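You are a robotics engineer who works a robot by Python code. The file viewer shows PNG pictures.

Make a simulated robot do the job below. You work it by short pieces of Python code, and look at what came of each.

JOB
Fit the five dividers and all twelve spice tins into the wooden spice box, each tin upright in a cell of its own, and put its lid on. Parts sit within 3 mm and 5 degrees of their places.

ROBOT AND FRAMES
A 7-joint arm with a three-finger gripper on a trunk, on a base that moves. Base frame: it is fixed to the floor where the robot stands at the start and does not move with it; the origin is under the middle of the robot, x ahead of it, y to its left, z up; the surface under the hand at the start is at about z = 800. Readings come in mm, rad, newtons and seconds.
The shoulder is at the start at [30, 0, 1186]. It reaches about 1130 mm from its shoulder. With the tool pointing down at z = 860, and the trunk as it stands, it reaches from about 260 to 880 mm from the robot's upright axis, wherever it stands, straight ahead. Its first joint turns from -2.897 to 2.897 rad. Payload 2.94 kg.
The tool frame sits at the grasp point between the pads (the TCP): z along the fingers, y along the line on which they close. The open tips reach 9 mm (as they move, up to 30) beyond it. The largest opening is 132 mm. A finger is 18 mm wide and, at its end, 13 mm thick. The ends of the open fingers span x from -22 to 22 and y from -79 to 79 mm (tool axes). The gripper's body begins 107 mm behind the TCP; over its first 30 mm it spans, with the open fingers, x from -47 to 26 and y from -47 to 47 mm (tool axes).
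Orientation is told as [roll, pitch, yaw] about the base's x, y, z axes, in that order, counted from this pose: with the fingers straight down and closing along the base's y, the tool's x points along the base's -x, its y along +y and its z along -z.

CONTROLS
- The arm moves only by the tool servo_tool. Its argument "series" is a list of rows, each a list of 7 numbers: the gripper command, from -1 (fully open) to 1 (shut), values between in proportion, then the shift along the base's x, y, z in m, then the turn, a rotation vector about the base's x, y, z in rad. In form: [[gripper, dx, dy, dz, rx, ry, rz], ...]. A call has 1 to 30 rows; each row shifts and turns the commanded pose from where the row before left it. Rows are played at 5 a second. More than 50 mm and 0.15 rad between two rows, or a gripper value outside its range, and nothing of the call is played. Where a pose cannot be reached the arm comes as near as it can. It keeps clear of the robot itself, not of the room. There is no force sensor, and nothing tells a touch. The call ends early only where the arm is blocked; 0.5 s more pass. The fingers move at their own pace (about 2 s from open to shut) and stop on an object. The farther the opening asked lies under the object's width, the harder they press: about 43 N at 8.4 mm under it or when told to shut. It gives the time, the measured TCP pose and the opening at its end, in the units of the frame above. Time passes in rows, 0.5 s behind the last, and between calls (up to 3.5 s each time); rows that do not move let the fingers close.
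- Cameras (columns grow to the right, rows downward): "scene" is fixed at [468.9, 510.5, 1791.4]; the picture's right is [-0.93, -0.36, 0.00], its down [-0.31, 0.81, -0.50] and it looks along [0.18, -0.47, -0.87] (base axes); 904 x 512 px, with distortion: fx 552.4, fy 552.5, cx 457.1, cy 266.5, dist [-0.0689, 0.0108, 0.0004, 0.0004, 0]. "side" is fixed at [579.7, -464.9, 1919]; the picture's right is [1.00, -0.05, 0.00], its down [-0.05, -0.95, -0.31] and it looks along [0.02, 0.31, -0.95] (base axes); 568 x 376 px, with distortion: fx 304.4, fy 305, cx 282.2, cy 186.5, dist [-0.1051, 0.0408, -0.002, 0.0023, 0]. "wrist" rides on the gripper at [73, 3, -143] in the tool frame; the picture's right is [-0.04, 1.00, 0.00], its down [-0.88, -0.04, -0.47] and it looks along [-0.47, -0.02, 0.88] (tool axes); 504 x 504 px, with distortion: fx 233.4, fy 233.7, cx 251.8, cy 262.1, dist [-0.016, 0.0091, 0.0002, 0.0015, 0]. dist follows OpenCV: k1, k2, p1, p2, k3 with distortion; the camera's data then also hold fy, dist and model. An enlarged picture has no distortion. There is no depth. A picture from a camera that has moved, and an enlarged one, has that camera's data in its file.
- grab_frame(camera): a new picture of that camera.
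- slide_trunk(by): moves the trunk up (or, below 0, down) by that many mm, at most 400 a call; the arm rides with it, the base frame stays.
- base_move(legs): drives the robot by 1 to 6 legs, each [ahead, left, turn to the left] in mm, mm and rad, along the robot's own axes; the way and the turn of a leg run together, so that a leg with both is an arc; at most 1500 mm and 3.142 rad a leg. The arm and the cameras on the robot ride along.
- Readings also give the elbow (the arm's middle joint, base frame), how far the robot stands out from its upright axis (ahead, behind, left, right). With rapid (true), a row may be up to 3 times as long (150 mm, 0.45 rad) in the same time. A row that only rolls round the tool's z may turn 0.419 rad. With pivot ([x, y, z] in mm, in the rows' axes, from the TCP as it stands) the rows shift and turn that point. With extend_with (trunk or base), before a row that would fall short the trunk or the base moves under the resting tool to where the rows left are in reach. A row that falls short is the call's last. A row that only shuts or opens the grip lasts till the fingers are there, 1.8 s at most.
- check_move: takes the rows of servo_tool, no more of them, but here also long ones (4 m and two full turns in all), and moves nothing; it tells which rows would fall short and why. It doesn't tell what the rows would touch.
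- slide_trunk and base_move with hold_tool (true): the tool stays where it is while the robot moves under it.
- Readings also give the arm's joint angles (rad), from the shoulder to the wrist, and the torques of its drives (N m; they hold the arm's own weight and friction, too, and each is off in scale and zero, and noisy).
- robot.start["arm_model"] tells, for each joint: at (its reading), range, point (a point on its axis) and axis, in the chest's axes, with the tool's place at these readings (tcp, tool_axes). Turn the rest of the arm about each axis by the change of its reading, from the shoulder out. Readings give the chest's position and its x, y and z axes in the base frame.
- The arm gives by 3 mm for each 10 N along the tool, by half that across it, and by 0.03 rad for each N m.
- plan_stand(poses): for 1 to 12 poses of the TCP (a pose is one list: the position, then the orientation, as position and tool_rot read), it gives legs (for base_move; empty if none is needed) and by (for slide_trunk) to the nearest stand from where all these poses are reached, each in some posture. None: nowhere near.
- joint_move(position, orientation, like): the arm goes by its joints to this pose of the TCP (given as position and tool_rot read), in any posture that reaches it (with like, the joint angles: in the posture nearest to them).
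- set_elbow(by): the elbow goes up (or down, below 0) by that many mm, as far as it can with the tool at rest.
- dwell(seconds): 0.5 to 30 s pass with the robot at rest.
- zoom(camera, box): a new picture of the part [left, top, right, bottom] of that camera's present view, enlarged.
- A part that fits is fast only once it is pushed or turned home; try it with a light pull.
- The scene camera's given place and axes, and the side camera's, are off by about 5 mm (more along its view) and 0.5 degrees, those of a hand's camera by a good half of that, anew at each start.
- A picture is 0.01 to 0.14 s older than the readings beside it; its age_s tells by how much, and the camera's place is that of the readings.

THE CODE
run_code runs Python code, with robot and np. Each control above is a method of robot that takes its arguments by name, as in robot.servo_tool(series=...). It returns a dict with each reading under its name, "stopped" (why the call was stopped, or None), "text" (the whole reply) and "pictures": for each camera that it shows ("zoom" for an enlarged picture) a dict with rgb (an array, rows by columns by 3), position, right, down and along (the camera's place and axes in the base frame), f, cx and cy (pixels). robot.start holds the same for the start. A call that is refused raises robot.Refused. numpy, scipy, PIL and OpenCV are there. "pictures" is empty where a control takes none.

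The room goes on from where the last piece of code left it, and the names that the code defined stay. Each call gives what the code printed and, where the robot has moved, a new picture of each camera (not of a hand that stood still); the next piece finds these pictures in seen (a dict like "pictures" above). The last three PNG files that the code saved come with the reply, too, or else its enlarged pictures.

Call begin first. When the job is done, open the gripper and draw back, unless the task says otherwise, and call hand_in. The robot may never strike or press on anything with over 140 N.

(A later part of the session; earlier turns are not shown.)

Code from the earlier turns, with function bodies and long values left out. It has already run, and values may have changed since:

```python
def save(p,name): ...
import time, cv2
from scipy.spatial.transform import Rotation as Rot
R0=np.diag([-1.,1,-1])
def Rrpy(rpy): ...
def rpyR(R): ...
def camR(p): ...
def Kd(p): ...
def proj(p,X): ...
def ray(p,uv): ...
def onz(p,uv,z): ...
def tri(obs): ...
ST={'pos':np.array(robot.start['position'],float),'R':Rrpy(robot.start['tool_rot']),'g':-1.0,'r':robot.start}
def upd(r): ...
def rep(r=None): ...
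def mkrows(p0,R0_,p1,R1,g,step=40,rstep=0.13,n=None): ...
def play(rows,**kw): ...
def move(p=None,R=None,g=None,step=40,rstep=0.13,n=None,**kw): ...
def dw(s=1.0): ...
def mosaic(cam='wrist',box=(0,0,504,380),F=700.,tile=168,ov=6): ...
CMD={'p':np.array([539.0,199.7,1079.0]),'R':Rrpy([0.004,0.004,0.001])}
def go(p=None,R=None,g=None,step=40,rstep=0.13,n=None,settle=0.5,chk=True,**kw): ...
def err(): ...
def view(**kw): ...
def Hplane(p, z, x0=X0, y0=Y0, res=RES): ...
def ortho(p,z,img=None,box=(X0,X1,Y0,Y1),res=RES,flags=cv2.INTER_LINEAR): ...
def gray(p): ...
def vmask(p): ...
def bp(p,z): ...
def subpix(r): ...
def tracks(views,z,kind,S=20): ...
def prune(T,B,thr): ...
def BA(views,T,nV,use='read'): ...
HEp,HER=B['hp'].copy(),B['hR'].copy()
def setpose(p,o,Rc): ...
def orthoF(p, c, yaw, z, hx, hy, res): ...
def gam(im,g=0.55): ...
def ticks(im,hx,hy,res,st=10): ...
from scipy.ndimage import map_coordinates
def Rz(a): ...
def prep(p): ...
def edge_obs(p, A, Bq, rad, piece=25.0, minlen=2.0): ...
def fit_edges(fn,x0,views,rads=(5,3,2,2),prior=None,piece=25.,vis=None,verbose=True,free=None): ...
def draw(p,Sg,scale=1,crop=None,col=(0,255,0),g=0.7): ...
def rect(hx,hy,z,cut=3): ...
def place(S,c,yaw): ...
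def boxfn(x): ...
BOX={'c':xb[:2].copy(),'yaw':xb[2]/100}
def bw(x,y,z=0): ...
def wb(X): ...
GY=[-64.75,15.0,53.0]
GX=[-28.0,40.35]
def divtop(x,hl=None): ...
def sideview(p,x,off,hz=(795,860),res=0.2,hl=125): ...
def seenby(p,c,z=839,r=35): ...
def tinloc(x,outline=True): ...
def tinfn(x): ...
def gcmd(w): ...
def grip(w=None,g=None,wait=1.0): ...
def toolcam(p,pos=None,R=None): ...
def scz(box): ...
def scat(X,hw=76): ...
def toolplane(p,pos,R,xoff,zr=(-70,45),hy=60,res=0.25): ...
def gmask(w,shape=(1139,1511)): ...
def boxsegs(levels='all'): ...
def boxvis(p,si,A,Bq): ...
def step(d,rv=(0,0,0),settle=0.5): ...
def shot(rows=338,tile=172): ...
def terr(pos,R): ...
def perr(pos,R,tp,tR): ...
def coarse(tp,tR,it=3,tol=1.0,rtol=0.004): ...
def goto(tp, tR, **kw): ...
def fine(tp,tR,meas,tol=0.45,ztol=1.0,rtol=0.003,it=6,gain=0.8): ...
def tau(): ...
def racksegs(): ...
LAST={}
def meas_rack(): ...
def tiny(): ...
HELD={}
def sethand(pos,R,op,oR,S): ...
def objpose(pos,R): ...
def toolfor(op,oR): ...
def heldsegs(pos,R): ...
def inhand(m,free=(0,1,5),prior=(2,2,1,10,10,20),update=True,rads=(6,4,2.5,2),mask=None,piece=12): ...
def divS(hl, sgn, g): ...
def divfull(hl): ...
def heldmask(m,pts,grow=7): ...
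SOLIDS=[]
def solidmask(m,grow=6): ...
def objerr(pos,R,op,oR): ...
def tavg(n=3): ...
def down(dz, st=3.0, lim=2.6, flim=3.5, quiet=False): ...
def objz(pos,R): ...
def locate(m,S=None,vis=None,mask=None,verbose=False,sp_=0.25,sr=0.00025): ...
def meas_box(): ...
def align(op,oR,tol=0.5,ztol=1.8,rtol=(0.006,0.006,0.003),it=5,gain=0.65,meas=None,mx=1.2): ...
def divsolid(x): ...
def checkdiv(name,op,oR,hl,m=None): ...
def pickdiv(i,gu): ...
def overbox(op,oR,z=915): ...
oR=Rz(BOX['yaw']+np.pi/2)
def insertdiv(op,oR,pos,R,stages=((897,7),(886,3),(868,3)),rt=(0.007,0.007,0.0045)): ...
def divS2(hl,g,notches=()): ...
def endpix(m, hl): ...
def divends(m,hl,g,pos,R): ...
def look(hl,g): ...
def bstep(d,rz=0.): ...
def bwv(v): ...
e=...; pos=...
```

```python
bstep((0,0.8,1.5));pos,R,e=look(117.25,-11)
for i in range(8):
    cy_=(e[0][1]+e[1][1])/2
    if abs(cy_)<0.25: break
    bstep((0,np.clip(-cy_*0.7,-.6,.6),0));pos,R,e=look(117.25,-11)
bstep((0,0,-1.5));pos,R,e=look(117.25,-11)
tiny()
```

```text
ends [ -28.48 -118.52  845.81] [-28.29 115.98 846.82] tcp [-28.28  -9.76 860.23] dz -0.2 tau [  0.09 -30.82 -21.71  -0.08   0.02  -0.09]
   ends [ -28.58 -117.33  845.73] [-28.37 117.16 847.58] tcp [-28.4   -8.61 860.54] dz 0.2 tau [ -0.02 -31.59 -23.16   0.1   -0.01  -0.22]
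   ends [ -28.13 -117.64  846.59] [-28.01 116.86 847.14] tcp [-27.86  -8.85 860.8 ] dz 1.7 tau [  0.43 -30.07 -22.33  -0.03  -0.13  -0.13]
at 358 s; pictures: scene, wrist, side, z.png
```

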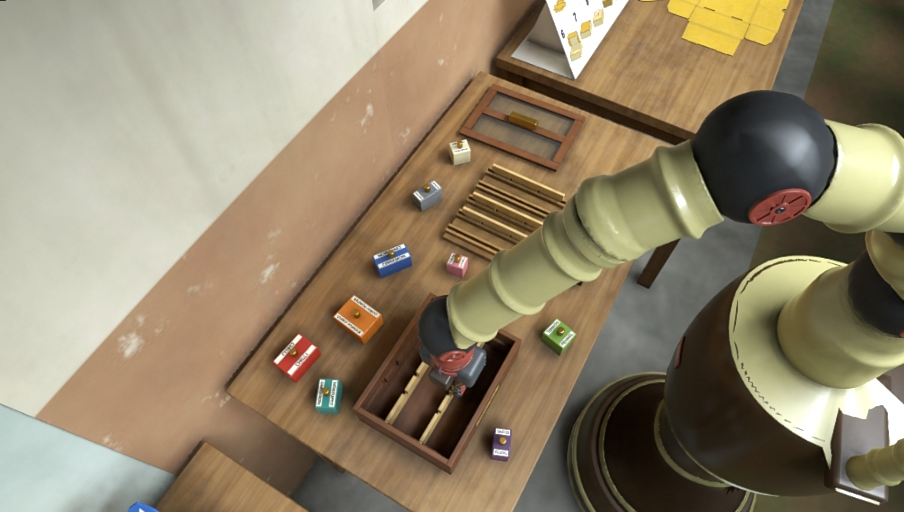

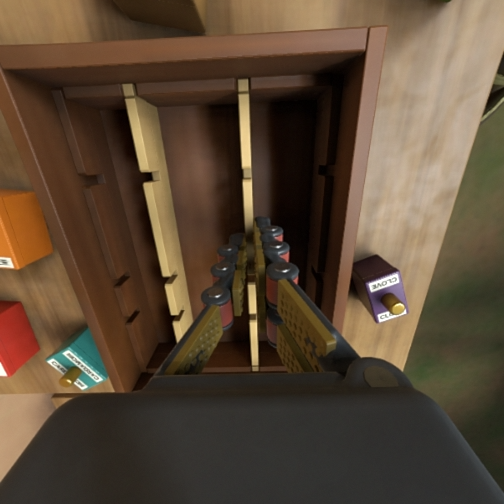

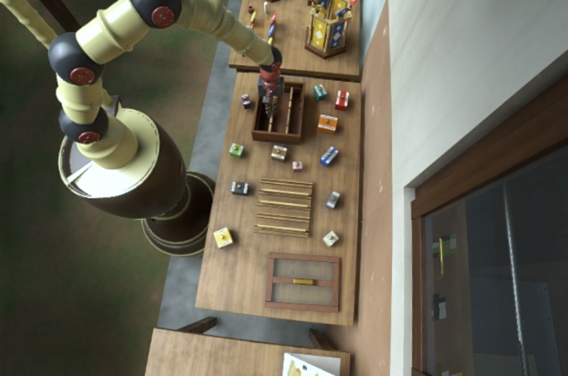

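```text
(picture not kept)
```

```python
bstep((0,0,0.7));print(grip(20));go(CMD['p']+[0,0,25],step=6);go(CMD['p']+[0,0,60],step=20)
op=bw(GX[0],0,846.4)
goto(bw(70,0,950),BOX['yaw'])
SOLIDS.append(divsolid([op[0],op[1],(BOX['yaw']+np.pi/2)*100,117.25,3,846.4]))
m=shot();locate(m,mask=solidmask(m));print(m['loc'])
checkdiv('L2',op,oR,117.25,m);checkdiv('L1',bw(GX[1],0,846.4),Rz(BOX['yaw']-np.pi/2),117.25,m)
res=0.1;rows_=[]
for xx in (-84,-28,40.35,84):
    ims=[]
    for gy in (-115,*GY,115):
        im=gam(orthoF(m,bw(xx,gy),BOX['yaw'],846.3,7,12,res),0.5).copy()
        for a in ((-5,5) if abs(gy)<100 else (np.sign(gy)*3.3,)): 
            c=int(round((12+a)/res));cv2.line(im,(c,0),(c,25),(0,255,0),1);cv2.line(im,(c,115),(c,140),(0,255,0),1)
        ims.append(im)
    rows_.append(np.hstack(ims))
save(np.vstack(rows_),'a.png');save(gam(m['rgb'][:,200:1400],0.7),'b.png')
```

```text
19.9
(array([-1.3 , -0.01,  0.24, -0.02,  0.15,  0.22]), 184, 0.25868995253509774)
L2 in box [-28.15   0.63 847.18] yaw err mrad -0.2173608891484946 40
L1 in box [ 40.42  -0.49 847.29] yaw err mrad -0.47796693737382157 40
at 368 s; pictures: scene, wrist, side, a.png, b.png
```

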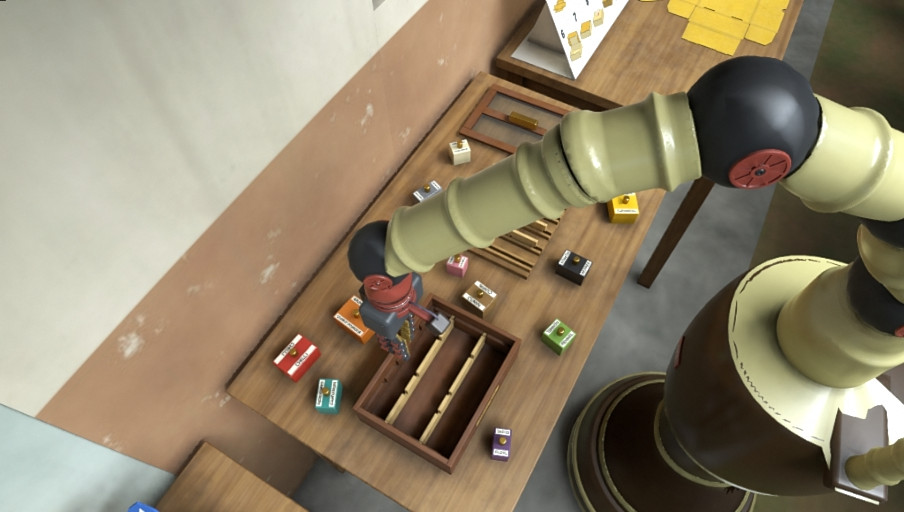

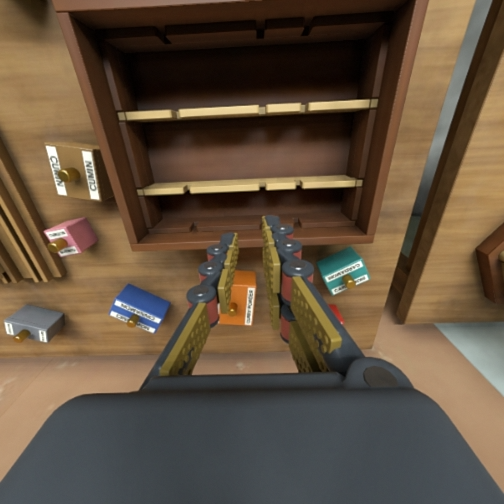

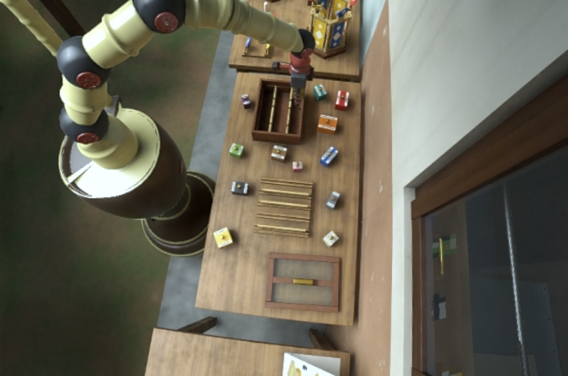

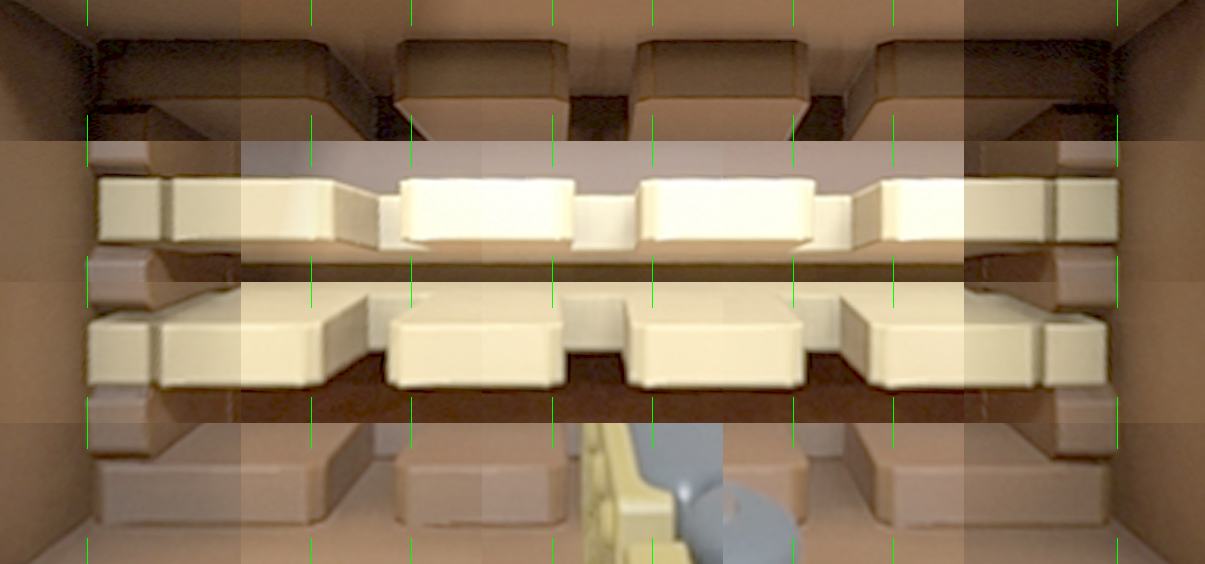

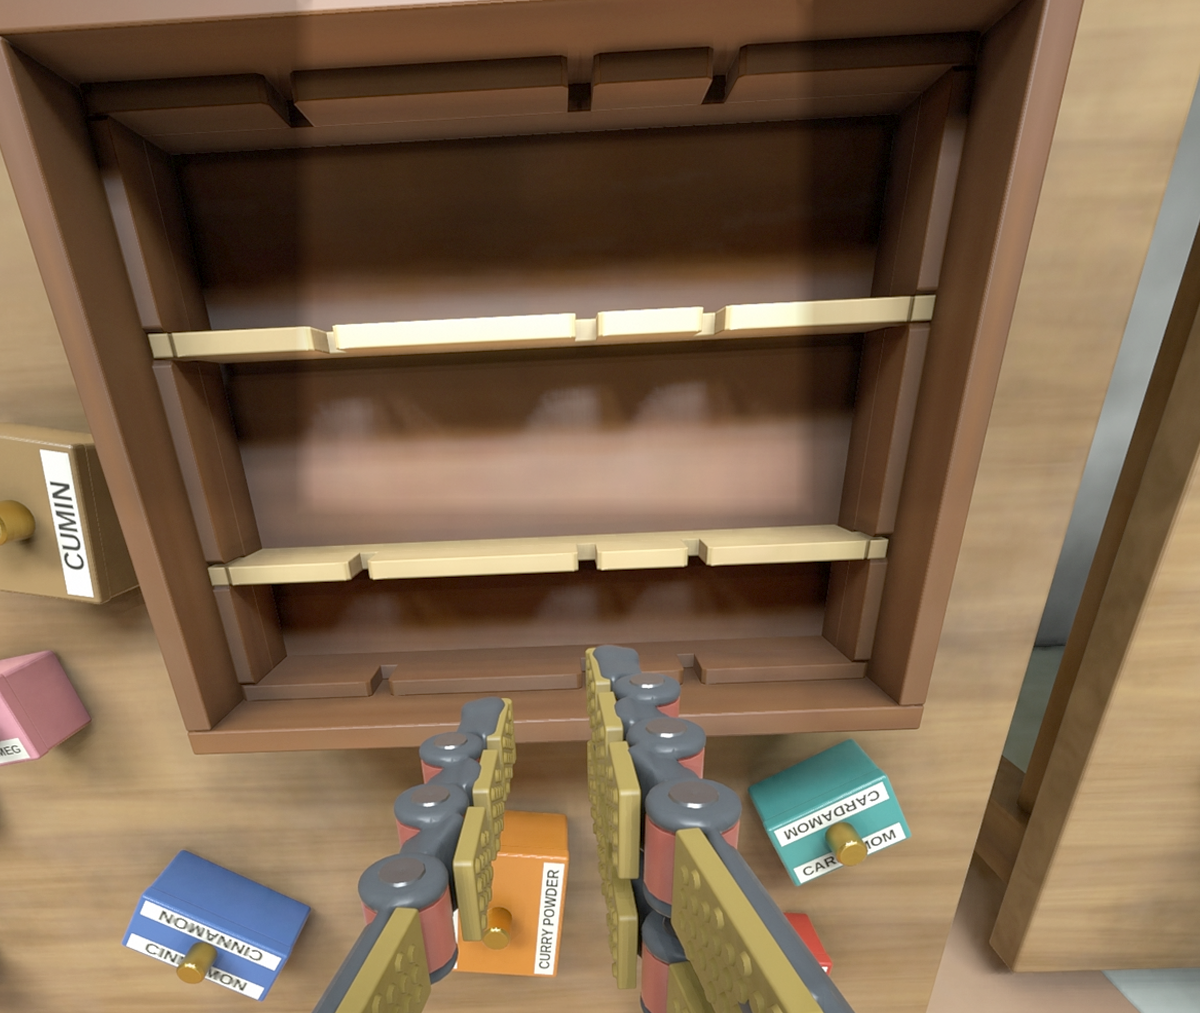

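```python
pickdiv(1,6)
HELD['S']=divS2(86.25,6)
m=shot(380);pos,R=ST['pos'],ST['R'];p0=HELD['p'].copy();Rb=HELD['R'].copy()
print(divends(m,86.25,6,pos,R),HELD['p']-p0,Rot.from_matrix(Rb.T@HELD['R']).as_rotvec()*1000)
s=scat(ST['pos']-[0,0,30],76);op,oR=objpose(ST['pos'],ST['R'])
x=[op[0],op[1],np.arctan2(oR[1,0],oR[0,0])*100];z0=int(op[2]);im=sideview(s,x,3,hz=(z0-45,z0+10),res=0.15,hl=95)
for u in (-86.25,-80.3,GX[0]-3.35,GX[0]+3.35,GX[1]-3.35,GX[1]+3.35,80.3,86.25):
    c=int(round((95+u)/0.15));cv2.line(im,(c,230),(c,260),(0,255,0),1)
save(im,'a.png');print(op)
```

```text
err [ 0.81  1.16 -0.03] [-6.92  7.16  3.4 ]
   err [0.23 0.21 0.45] [-4.6  -3.3   3.79]
   down 883.2(-0.3,-0.2) 872.8(-1.1,0.1) 863.8(-0.4,-0.1)
   err [ 0.99 -1.12  1.15] [-4.76 -4.26  4.26]
   err [-0.44 -0.07  0.01] [ 4.46 -3.69 -4.13]
   err [-0.4   0.46 -0.41] [0.85 4.98 3.65]
   err [ 0.85 -0.61  0.2 ] [0.86 5.   3.67]
   err [0.07 0.47 0.61] [ 3.49 -3.61 -4.89]
   err [-0.07  0.6   0.04] [-2.65 -3.59  3.24]
   err [-0.62 -0.09  0.77] [-2.61 -3.61  3.37]
width 11.9 5.8
moved by closing [-0.11  0.32  0.19] [-0.04 -0.24  0.59]
(array([ 0., -0.,  0.,  0.,  0., -0.]), 13, 0.04) [ 6.7   0.28 15.04]
lift [-0.23 -0.04 -0.31 -0.18 -0.02 -0.01  0.07]
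(array([ 0.02, -0.  ,  0.  ,  0.  ,  0.  ,  0.09]), 13, 0.38) [ 6.68  0.27 15.04] 5.8
[array([  -3.97, -343.04,  902.78]), array([ 120.48, -341.77, 1022.22])] [ 3.85 -0.38  6.39] [  -1.08 -764.87    2.68]
[ 606.74 -129.92  962.5 ]
at 396 s; pictures: scene, wrist, side, a.png
```

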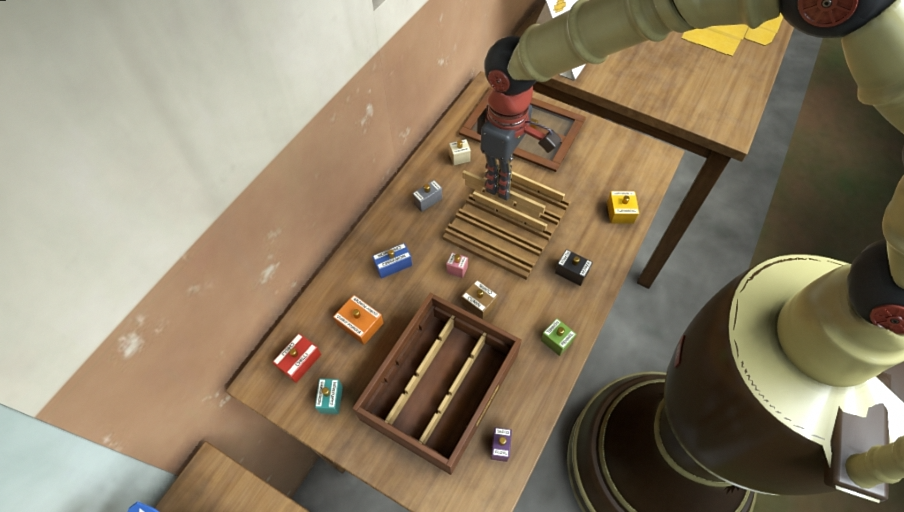

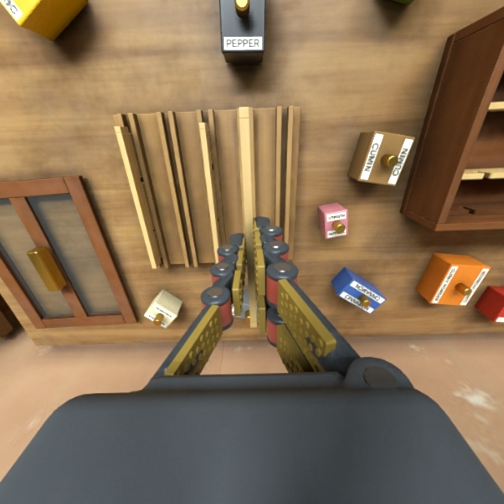

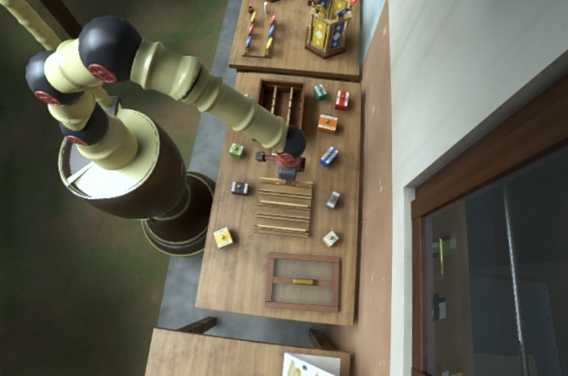

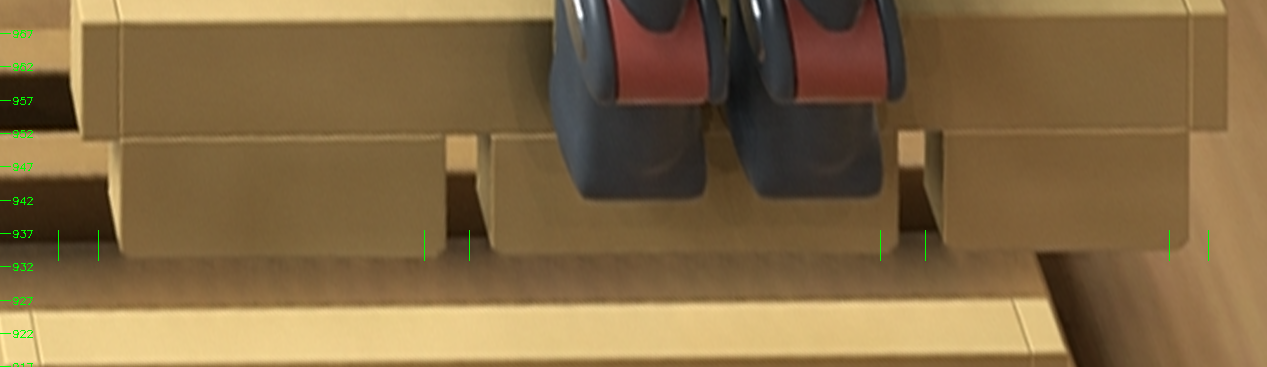

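```python
HELD['p'],HELD['R']=p0.copy(),Rb.copy()
def endpix(m,hl):
    cam={'position':HEp,'right':HER[:,0],'down':HER[:,1],'along':HER[:,2],'f':700.,'cx':m['cx'],'cy':m['cy']}
    us=np.arange(hl-4.5,hl+9,0.05);g=0
    for dy in (-1.2,0,1.2):
        uv=proj(cam,HELD['p']+np.c_[us,0*us+dy,0*us]@HELD['R'].T)
        g=g+map_coordinates(np.log(m['rgb'][...,1].astype(float)+10),[uv[:,1],uv[:,0]],order=1)/3
    uv=proj(cam,HELD['p']+np.c_[us,0*us,0*us]@HELD['R'].T)
    dg=g[:-24]-g[24:];i=np.argmax(dg)+12;LAST['endg']=dg.max();return uv[i],cam
HELD['S']=divS(86.25,-1,6)
oR=Rz(BOX['yaw']);op=bw(0,GY[0],915);pos,R,d=overbox(op,oR)
HELD['S']=divS2(86.25,6);pos,R,e=look(86.25,6);print(LAST['endg'],HELD['p']-p0,Rot.from_matrix(Rb.T@HELD['R']).as_rotvec()*1000)
m=LAST['m'];save(draw(m,np.concatenate([boxsegs(),heldsegs(pos,R)]),g=0.7,crop=(300,100,1400,1113)),'a.png')
```

```text
z915 err [-0.37  0.23  0.62] [-6.   1.5 -3.5] ih [ 0.03 -0.06  0.39] 13 0.31 | loc [ 0.4 -1.4 -0.6] 168 0.37
   z915 err [-0.45  0.25  0.69] [-6.   0.9 -3.6] ih [0.   0.   0.02] 13 0.32 | loc [ 0.3 -1.3 -0.7] 168 0.35
   z915 err [0.19 0.12 0.45] [ 3.1  2.9 -3.7] ih [-0.  0.  0.] 13 0.37 | loc [-0.8  0.4 -0.3] 169 0.40
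   z915 err [-0.23 -0.38  1.33] [5.2 3.3 5.2] ih [ 0.   -0.01 -0.05] 13 0.35 | loc [ 0.4 -0.2  0.1] 167 0.39
   z915 err [-0.04  0.19 -0.04] [5.8 0.9 5.2] ih [0.   0.01 0.05] 13 0.39 | loc [ 0.4  0.1 -0. ] 167 0.37
   z915 err [0.56 0.82 0.27] [-4.5 -1.5 -3.7] ih [-0.    0.01  0.11] 13 0.42 | loc [-0.  -0.1  0. ] 167 0.34
   ends [-86.83 -65.87 914.61] [ 85.67 -65.33 914.82] tcp [  6.17 -65.93 929.74] dz -0.6 tau [  0.58 -30.6  -24.05  -0.04   0.15  -0.21]
0.8267693306591832 [-0.   -0.08  0.02] [ 0.   -2.9   0.06]
at 410 s; pictures: scene, wrist, side, a.png
```

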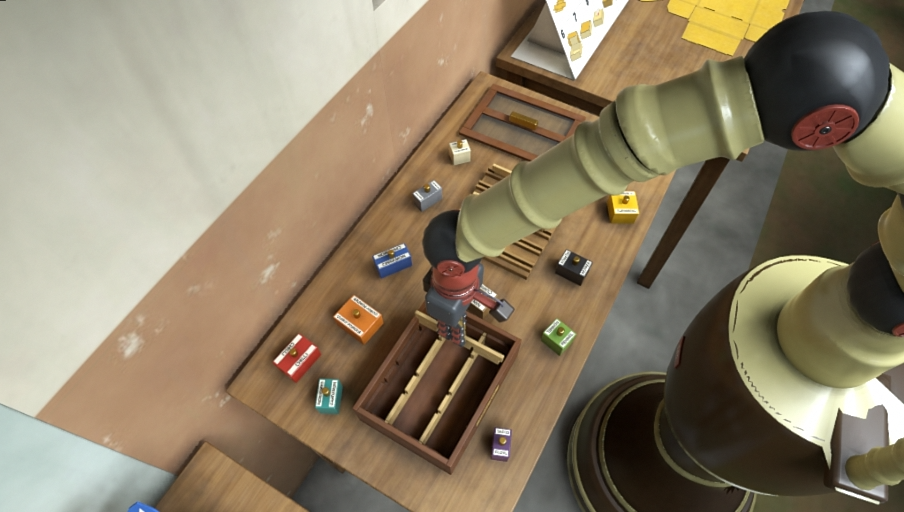

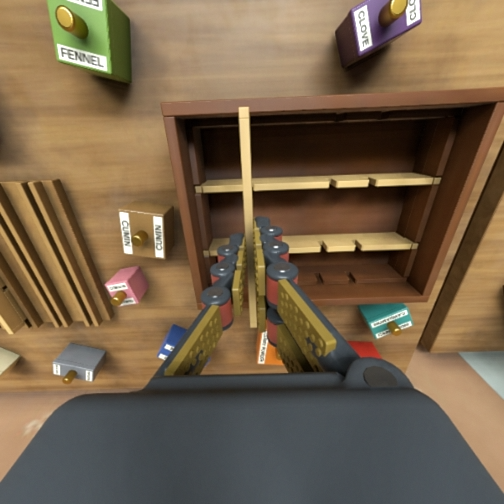

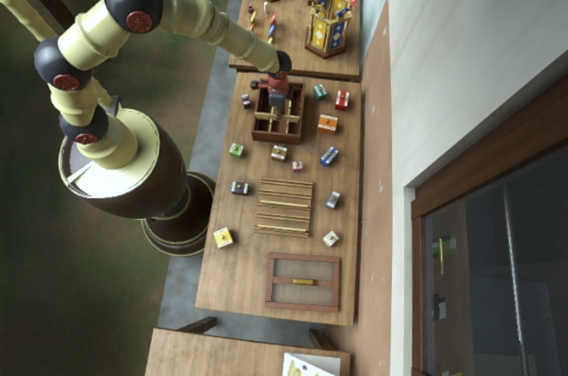

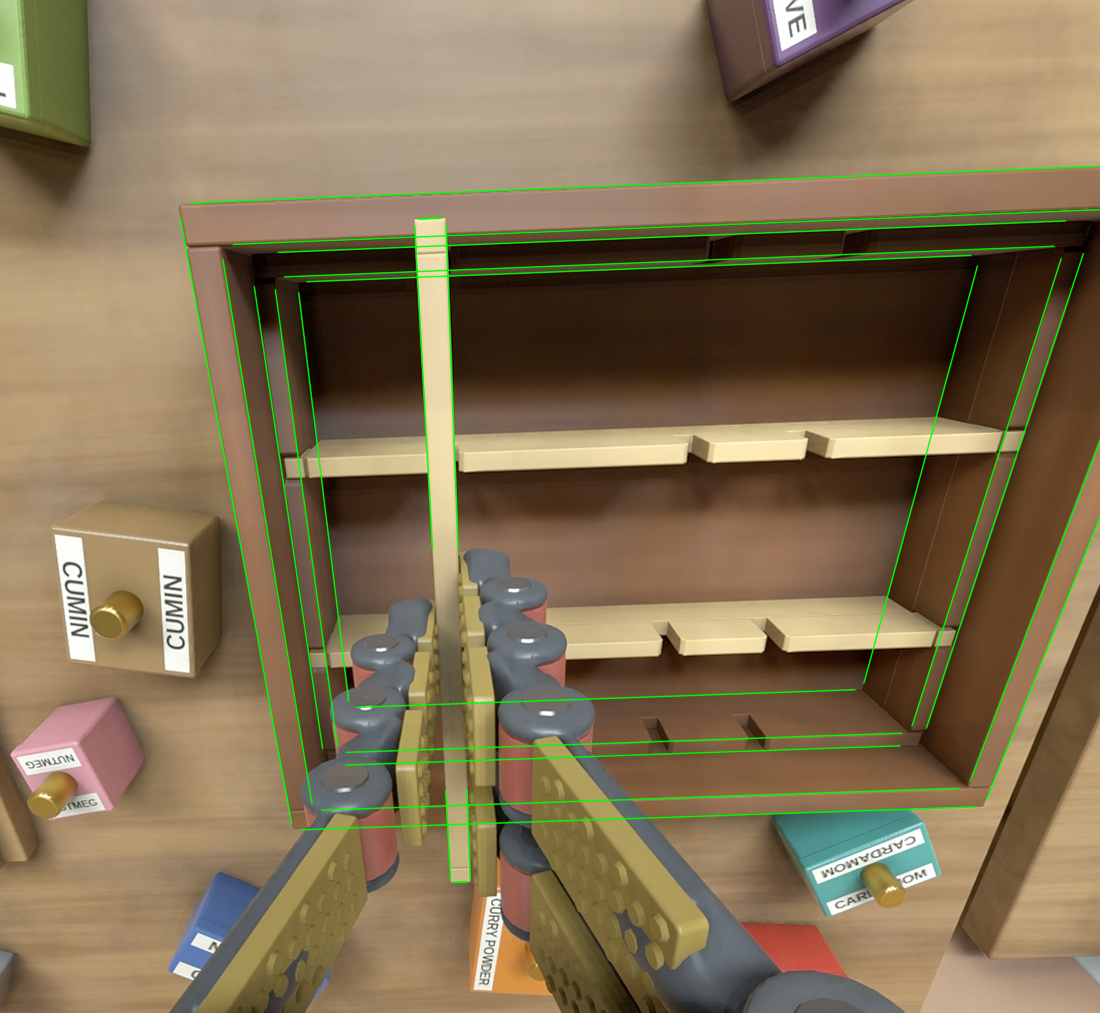

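```python
def centre(hl,g,tgt,axis,e,tol=(0.4,0.4),it=6,z=None):
    # tgt: box xy of the divider's centre, axis: unit box direction of its +u
    pos=R=None;axis=np.array(axis,float)
    for i in range(it):
        c=(e[0]+e[1])/2;u=(e[1]-e[0])/(2*hl);d=np.array(tgt)-c[:2]
        yawe=u[0]*axis[1]-u[1]*axis[0];tilt=u[2]
        d=d-axis*tilt*18
        if abs(d[0])<tol[0] and abs(d[1])<tol[1] and abs(yawe)<0.0056 and abs(tilt)<0.008: break
        rv=np.array([0,0,yawe*0.6 if abs(yawe)>=0.0056 else 0.])
        if abs(tilt)>=0.008: rv+=np.cross([0,0,1.],np.r_[axis,0])*np.clip(tilt*0.6,-0.015,0.015)
        dd=np.clip(d*0.6,-0.8,0.8)*(np.abs(d)>np.array(tol)*0.6)
        step(bwv((dd[0],dd[1],0)),bwv(rv));pos,R,e=look(hl,g)
    return e
def zc(e): return (e[0][2]+e[1][2])/2
def stage(hl,g,tgt,axis,e,z,st,tol=(0.4,0.4)):
    ok=down(zc(e)-z,st=st,lim=3.0,quiet=True);pos,R,e=look(hl,g)
    if not ok or abs(e[0][2]-e[1][2])>4: return False,e
    return True,centre(hl,g,tgt,axis,e,tol)
tgt=(0,GY[0]);ax=(1,0)
for z,st,tol in ((896,7,(0.45,0.8)),(885,3,(0.45,0.5)),(867,3,(0.3,0.3))):
    print('stage',z);ok,e=stage(86.25,6,tgt,ax,e,z,st,tol)
    if not ok: break
m=LAST['m'];save(gam(m['rgb'][150:1113,450:1100],0.7),'a.png')
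```

```text
stage 896
   ends [-86.68 -66.96 896.07] [ 85.82 -66.44 896.24] tcp [  6.33 -66.98 911.18] dz 0.1 tau [  0.38 -30.89 -23.57  -0.04   0.05  -0.19]
   ends [-86.67 -66.35 896.16] [ 85.83 -65.84 896.43] tcp [  6.32 -66.38 911.32] dz -0.1 tau [  0.56 -30.97 -23.65  -0.09   0.1   -0.17]
   ends [-85.88 -64.7  896.44] [ 86.62 -64.1  896.72] tcp [  7.11 -64.67 911.61] dz 0.9 tau [  0.38 -30.87 -23.76   0.04   0.18  -0.13]
stage 885
   ends [-87.03 -63.62 885.02] [ 85.47 -63.08 885.19] tcp [  5.97 -63.61 900.13] dz 1.0 tau [  0.72 -30.31 -23.4    0.03   0.2   -0.22]
   ends [-85.95 -64.84 885.03] [ 86.55 -64.32 885.33] tcp [  7.14 -64.86 900.21] dz 0.4 tau [  0.75 -31.49 -24.06  -0.05   0.1   -0.17]
stage 867
   ends [-86.58 -65.17 866.39] [ 85.92 -64.64 866.34] tcp [  6.35 -65.18 881.38] dz 0.2 tau [  0.34 -31.41 -23.53  -0.06   0.12  -0.11]
   ends [-86.53 -65.15 866.41] [ 85.97 -64.63 866.24] tcp [  6.39 -65.17 881.34] dz 0.2 tau [  0.56 -31.16 -23.13  -0.02   0.11  -0.1 ]
at 430 s; pictures: scene, wrist, side, a.png
```

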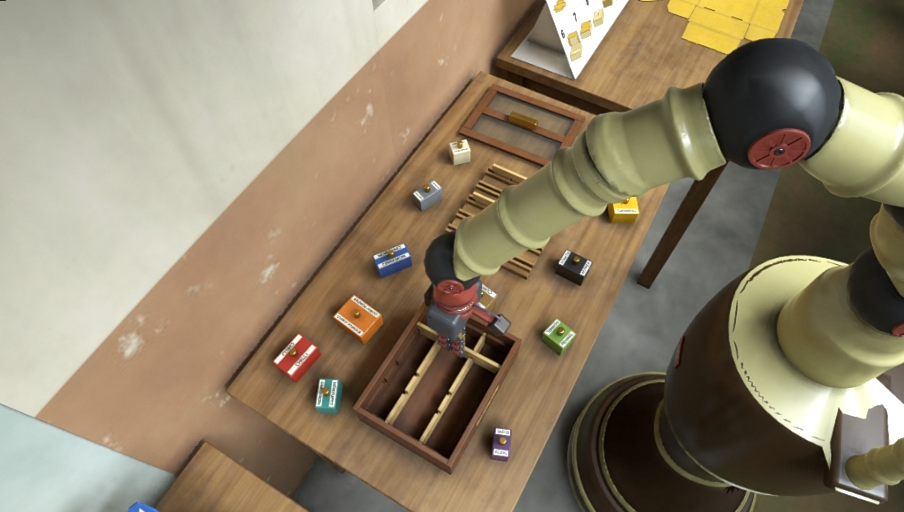

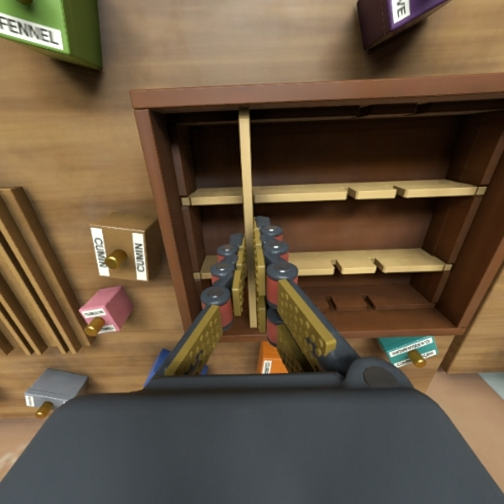

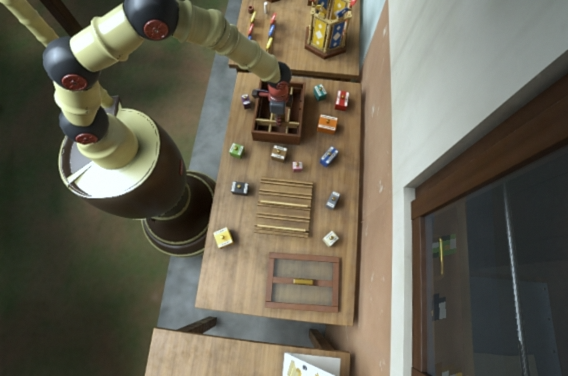

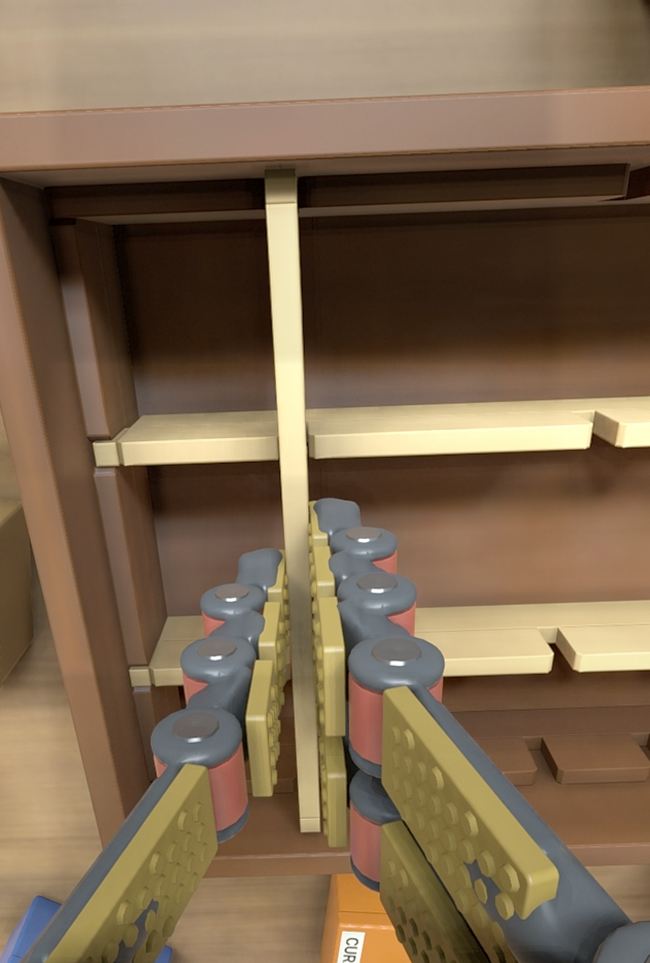

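```python
def seat(hl,g,e,maxe=5.0,n=14):
    e0=CMD['p'][2]-zc(e)
    for i in range(n):
        st=1.5 if zc(e)>861 else min(3.5,zc(e)-845.3)
        bstep((0,0,-st));pos,R,e=look(hl,g)
        lag=zc(e)-(CMD['p'][2]-e0)
        if max(e[0][2],e[1][2])<847.3: return True,e
        if lag>maxe or abs(e[0][2]-e[1][2])>3.5: print('lag',lag);return False,e
    return False,e
ok,e=seat(86.25,6,e);print(ok)
m=LAST['m'];save(gam(m['rgb'][150:1113,450:1100],0.7),'a.png')
```

```text
ends [-85.92 -64.96 865.48] [ 86.57 -64.49 865.28] tcp [  6.95 -65.02 880.39] dz -1.0 tau [  0.62 -31.   -23.02   0.02   0.14  -0.16]
   ends [-85.59 -65.2  863.66] [ 86.91 -64.7  863.37] tcp [  7.37 -65.24 878.52] dz 0.2 tau [  0.54 -31.51 -23.67  -0.1   -0.12  -0.05]
   ends [-85.75 -65.48 862.53] [ 86.75 -65.19 862.34] tcp [  7.18 -65.62 877.45] dz 0.4 tau [  0.18 -31.04 -22.39  -0.11  -0.08  -0.06]
   ends [-85.54 -65.56 860.26] [ 86.96 -65.26 859.83] tcp [  7.43 -65.7  875.04] dz 0.3 tau [  1.35 -31.09 -24.05  -0.32  -0.24  -0.16]
   ends [-85.54 -65.48 857.34] [ 86.96 -64.78 856.9 ] tcp [  7.45 -65.38 872.12] dz 0.8 tau [  1.51 -31.6  -24.75  -0.25  -0.25  -0.05]
   ends [-85.63 -64.77 853.83] [ 86.87 -64.78 853.65] tcp [  7.34 -65.02 868.75] dz -0.2 tau [ -0.06 -31.78 -24.12   0.    -0.14  -0.18]
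   ends [-86.41 -64.73 850.44] [ 86.09 -64.75 850.29] tcp [  6.52 -65.   865.38] dz -0.4 tau [  0.24 -31.62 -23.13   0.08   0.1   -0.24]
   ends [-86.43 -64.72 846.48] [ 86.07 -64.8  846.73] tcp [  6.7  -65.01 861.64] dz -0.1 tau [ -0.52 -31.46 -23.61   0.14   0.12  -0.22]
True
at 438 s; pictures: scene, wrist, side, a.png
```

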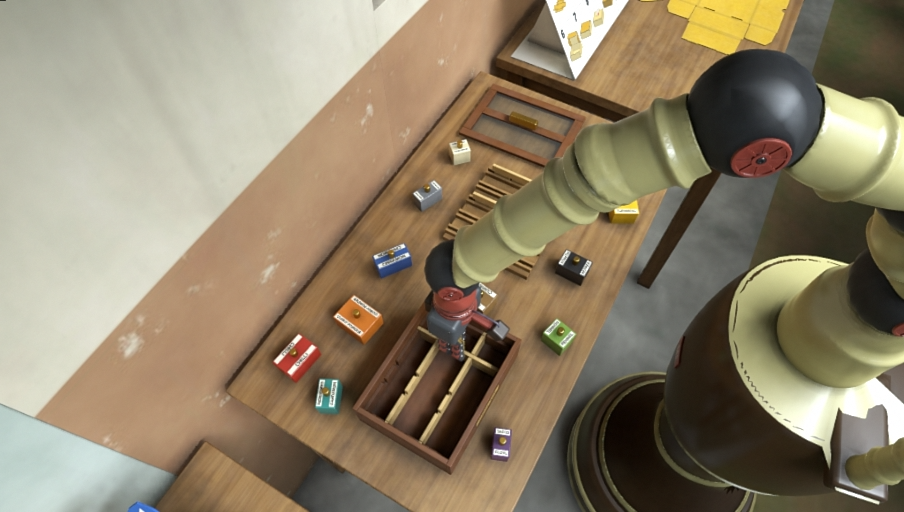

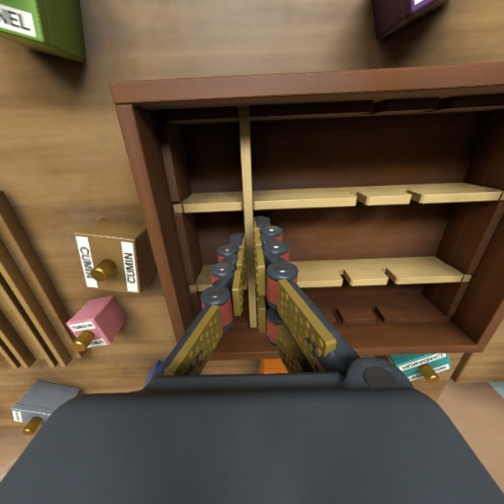

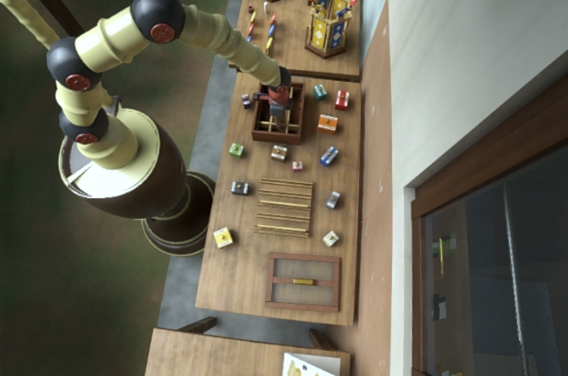

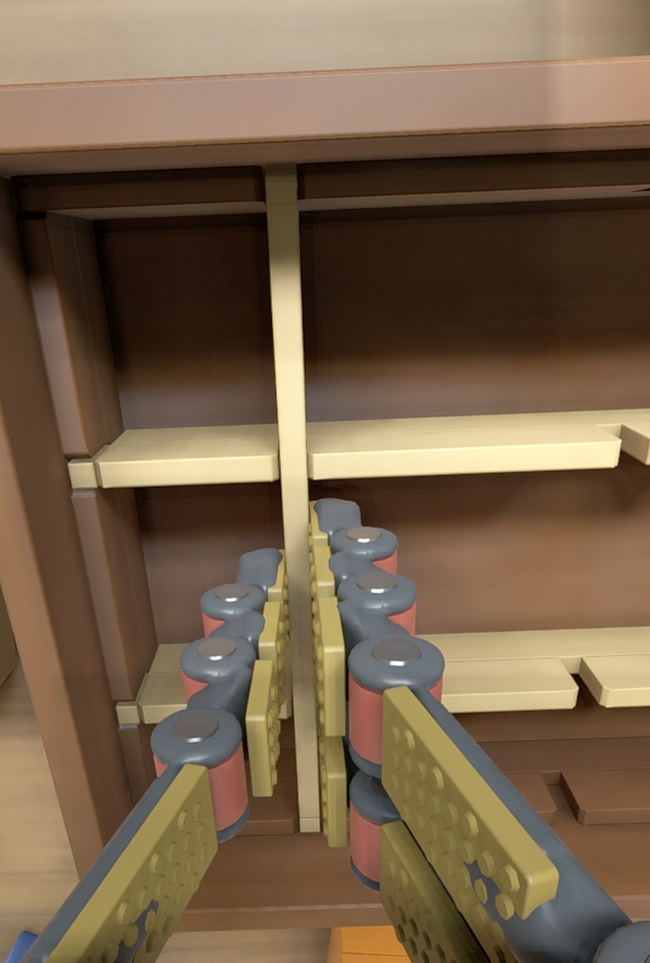

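```python
def finishdiv(hl,g,op,oR,w=16):
    t_=tavg(2);bstep((0,0,-2));pos,R,e=look(hl,g);print('   press',(tavg(2)-t_)[1:3]);bstep((0,0,1.5))
    print(grip(w));go(CMD['p']+[0,0,25],step=6);go(CMD['p']+[0,0,85],step=20)
    SOLIDS.append(divsolid([op[0],op[1],np.arctan2(oR[1,0],oR[0,0])*100,hl,3,846.4]))
finishdiv(86.25,6,op,oR)
def fine(tp,tR,meas,tol=0.45,ztol=1.0,rtol=0.0058,it=5,gain=0.65):
    rtol=max(rtol,0.0058)
    for i in range(it+1):
        pos,R=meas();d,rv=perr(pos,R,tp,tR);print('   err',d,np.round(rv*1000,1))
        if (np.abs(d[:2]).max()<tol and abs(d[2])<ztol and np.abs(rv).max()<rtol) or i==it: break
        step(np.clip(d*gain,-1.5,1.5)*np.array([1,1,abs(d[2])>ztol*0.6]),np.where(np.abs(rv)>=rtol,rv*0.6,0))
    return pos,R
def coarse(tp,tR,it=3,tol=1.3,rtol=0.0062):
    for i in range(it):
        d,rv=perr(ST['pos'],ST['R'],tp,tR)
        if np.abs(d).max()<tol and np.abs(rv).max()<rtol: break
        step(d*0.8,np.where(np.abs(rv)>=rtol,rv*0.6,0))
    return perr(ST['pos'],ST['R'],tp,tR)
def overbox(op,oR,z=915):
    op=op.copy();op[2]=965;tp,tR=toolfor(op,oR)
    y0=rpyR(CMD['R'])[2];y1=rpyR(tR)[2]
    if y1<-2.4: y1+=2*np.pi
    if abs(y1-y0)>2.0: go((CMD['p']+tp)/2,(y0+y1)/2,step=25,rstep=0.1,settle=0)
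    goto(tp,tR,step=25,rstep=0.1)
    op[2]=z;tp,tR=toolfor(op,oR);goto(tp,tR,step=15);coarse(tp,tR)
    return align(op,oR,tol=0.9,rtol=(0.007,0.007,0.006),it=3)
pickdiv(4,6)
oR=Rz(BOX['yaw']);op=bw(0,GY[2],915);pos,R,d=overbox(op,oR)
HELD['S']=divS2(86.25,6);pos,R,e=look(86.25,6)
s=scat(ST['pos']-[0,0,50],90);save(s,'a.png')
```

```text
ends [-86.42 -64.54 846.51] [ 86.08 -64.59 846.92] tcp [  6.69 -64.76 861.75] dz 1.8 tau [ -0.67 -29.96 -22.3    0.27  -0.55  -0.15]
   press [1.91 0.76]
16.2
   err [-0.45 -0.06  1.43] [ 4.9  5.2 -1.2]
   down 883.2(1.0,-0.1) 874.3(1.7,0.3) 863.8(0.9,-0.6)
   err [-0.76  0.46  0.49] [ 4.9  5.2 -1.2]
   err [-0.65  0.4   0.43] [ 4.9  5.2 -1.2]
   err [-0.63  0.39  0.43] [ 4.9  5.2 -1.2]
   err [-0.54 -0.33  1.36] [ 4.9  5.2 -1.2]
   err [-0.25 -0.01  0.26] [ 4.9  5.2 -1.2]
width 12.1 6.1
moved by closing [-0.22  0.55  0.09] [-0.33  0.27  0.24]
(array([ 0.01, -0.02,  0.  ,  0.  ,  0.  , -0.37]), 13, 0.05) [ 6.24  0.27 15.22]
lift [-0.42 -0.04 -0.19  0.    0.08 -0.14 -0.01]
(array([ 0.02, -0.06,  0.  ,  0.  ,  0.  ,  0.07]), 13, 0.21) [ 6.22  0.21 15.22] 6.1
   z915 err [-0.34  0.3  -0.16] [ 3.   3.6 -2.4] ih [0.16 0.06 0.22] 13 0.19 | loc [-1.1 -0.9 -0.4] 158 0.35
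   ends [-85.66  52.59 916.73] [ 86.81  52.79 913.87] tcp [  6.4   52.56 930.44] dz 1.1 tau [  0.46 -34.43 -25.39  -0.13   0.05  -0.14]
at 482 s; pictures: scene, wrist, side, a.png
```

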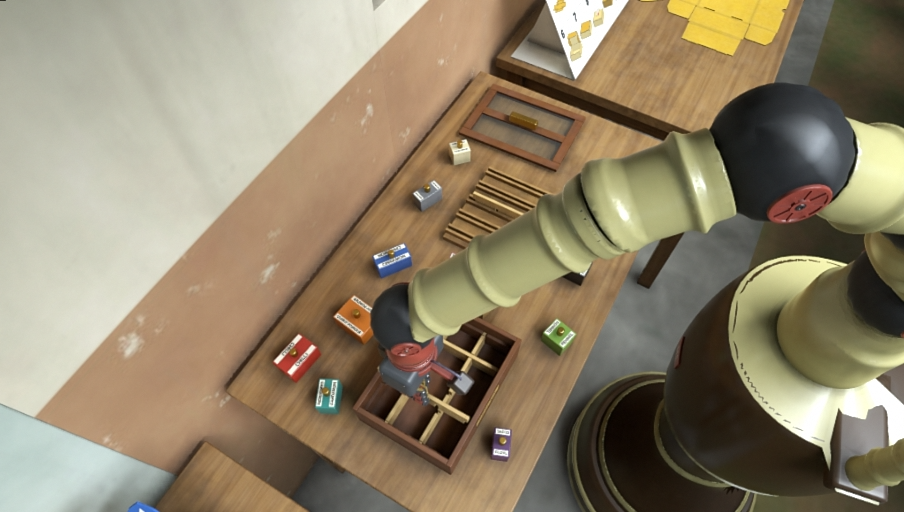

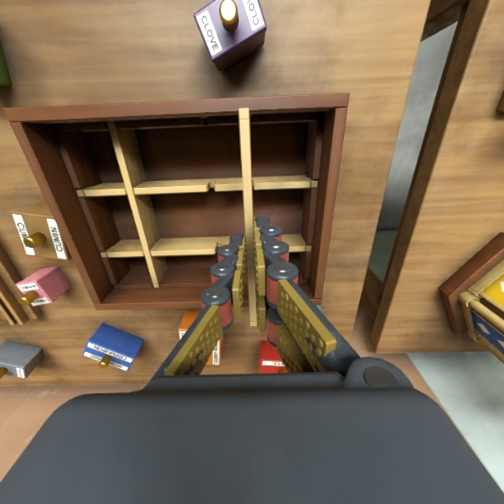

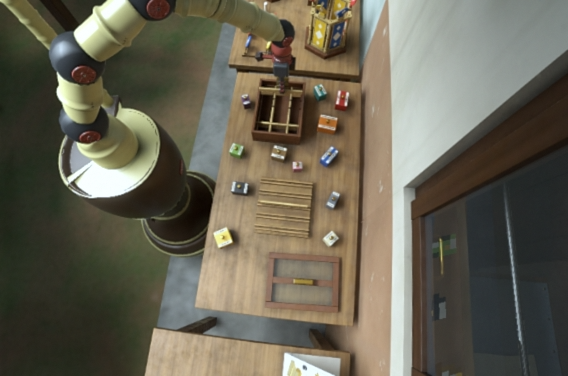

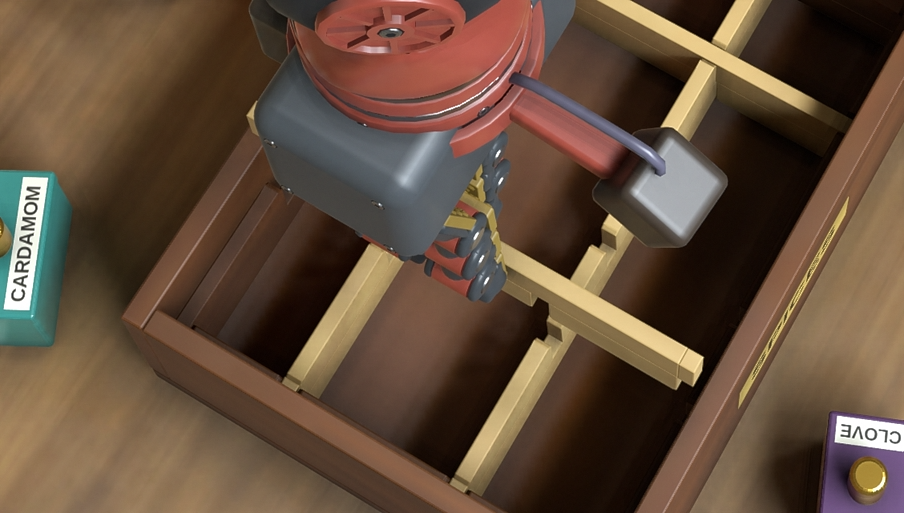

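```python
m=LAST['m'];print(LAST['endg'],HELD['p'],Rot.from_matrix(HELD['R']@R0).as_rotvec()*1000)
save(np.hstack([draw(m,heldsegs(pos,R),scale=4,crop=(690,290,790,400),g=1),draw(m,heldsegs(pos,R),scale=4,crop=(710,910,810,1020),g=1)]),'a.png')
```

```text
0.42273027627722115 [ 5.92  0.24 15.11] [-3.   23.05  1.54]
at 482 s; pictures: a.png
```

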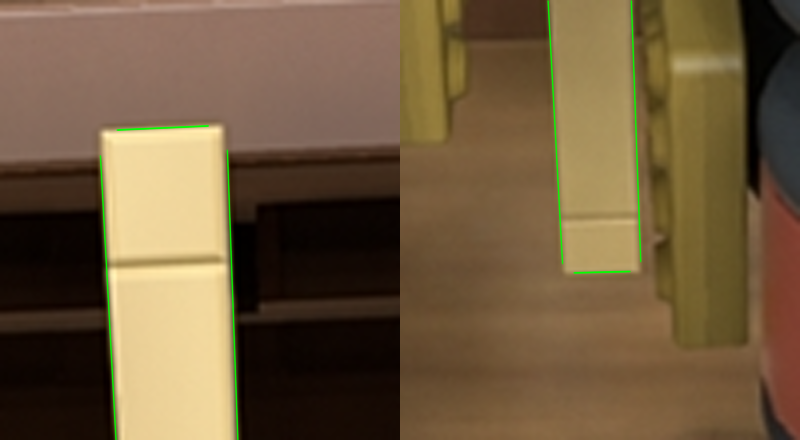

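```python
def putshort(tgt,ax,g,e):
    e=centre(86.25,g,tgt,ax,e,(0.7,0.9))
    for z,st,tol in ((896,7,(0.45,0.8)),(885,3,(0.45,0.55)),(867,3,(0.35,0.35))):
        print('stage',z);ok,e=stage(86.25,g,tgt,ax,e,z,st,tol)
        if not ok: return False,e
    return seat(86.25,g,e)
ok,e=putshort((0,GY[2]),(1,0),6,e);print(ok)
m=LAST['m'];save(gam(m['rgb'][150:1113,450:1100],0.7),'a.png')
```

```text
ends [-85.35  52.2  915.46] [ 87.15  52.47 915.07] tcp [  6.53  52.26 930.49] dz 0.3 tau [  0.59 -34.14 -25.05   0.05   0.05  -0.05]
   ends [-86.85  51.67 915.39] [ 85.65  51.95 914.99] tcp [  5.03  51.73 930.42] dz 0.4 tau [  0.46 -34.52 -24.79   0.    -0.05  -0.19]
   ends [-86.84  52.29 915.44] [ 85.66  52.55 915.05] tcp [  5.03  52.34 930.47] dz 1.2 tau [  0.92 -33.82 -24.71  -0.11   0.    -0.16]
stage 896
   ends [-86.72  52.74 896.27] [ 85.78  52.89 895.89] tcp [  5.16  52.74 911.31] dz 1.5 tau [  0.4  -33.56 -24.71  -0.06   0.05  -0.17]
   ends [-86.55  53.44 897.23] [ 85.95  53.57 896.87] tcp [  5.33  53.43 912.27] dz 1.0 tau [  0.38 -34.24 -24.81  -0.1    0.1   -0.1 ]
stage 885
   ends [-85.73  54.06 885.2 ] [ 86.77  54.24 884.89] tcp [  6.27  54.08 900.27] dz 2.2 tau [  0.37 -34.62 -25.07  -0.22   0.04  -0.06]
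   ends [-85.79  53.36 885.28] [ 86.71  53.54 884.74] tcp [  6.26  53.39 900.23] dz 0.7 tau [  0.54 -34.18 -24.55  -0.07   0.02  -0.15]
stage 867
   ends [-85.84  53.84 866.43] [ 86.66  53.72 866.59] tcp [  6.47  53.74 881.76] dz 1.1 tau [ -0.14 -34.62 -24.18  -0.11  -0.23  -0.17]
   ends [-85.93  53.12 866.27] [ 86.57  53.15 866.6 ] tcp [  6.11  53.07 881.68] dz 0.5 tau [  0.48 -34.31 -24.76  -0.16   0.08  -0.17]
   ends [-85.92  53.1  866.44] [ 86.58  53.18 866.44] tcp [  5.99  53.08 881.68] dz 0.5 tau [  0.5  -34.51 -24.71  -0.22   0.22  -0.12]
   ends [-86.15  53.61 865.05] [ 86.35  53.8  865.  ] tcp [  5.69  53.65 880.26] dz 2.2 tau [  0.45 -35.01 -24.71  -0.1    0.03  -0.18]
   ends [-86.3   53.11 864.  ] [ 86.2   53.16 863.84] tcp [  5.53  53.07 879.15] dz 1.7 tau [  0.65 -34.91 -24.48  -0.16   0.24  -0.17]
   ends [-86.69  52.98 862.12] [ 85.81  52.69 862.29] tcp [  5.14  52.7  877.45] dz 1.7 tau [  2.36 -34.28 -23.54  -0.54   0.4   -0.18]
   ends [-86.32  53.19 861.  ] [ 86.18  52.92 860.33] tcp [  5.56  52.98 875.88] dz 2.5 tau [  2.1  -33.9  -23.41  -0.52   0.26  -0.2 ]
   ends [-86.57  52.96 858.21] [ 85.93  52.69 857.87] tcp [  5.32  52.69 873.27] dz 2.3 tau [  1.81 -33.58 -23.02  -0.62   0.61  -0.18]
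   ends [-86.62  52.94 854.65] [ 85.88  52.67 854.34] tcp [  5.26  52.67 869.72] dz 2.2 tau [  1.68 -33.92 -23.18  -0.61   0.75  -0.13]
   ends [-86.5   52.99 851.38] [ 86.    52.77 851.39] tcp [  5.35  52.74 866.63] dz 2.9 tau [  3.26 -32.82 -22.38  -0.92   0.83  -0.22]
   ends [-85.45  52.98 851.53] [ 86.97  52.75 846.4 ] tcp [  6.47  52.77 864.04] dz 2.9 tau [  0.48 -30.56 -20.7   -0.32   0.1   -0.15]
lag 2.529883161576663
False
at 515 s; pictures: scene, wrist, side, a.png
```

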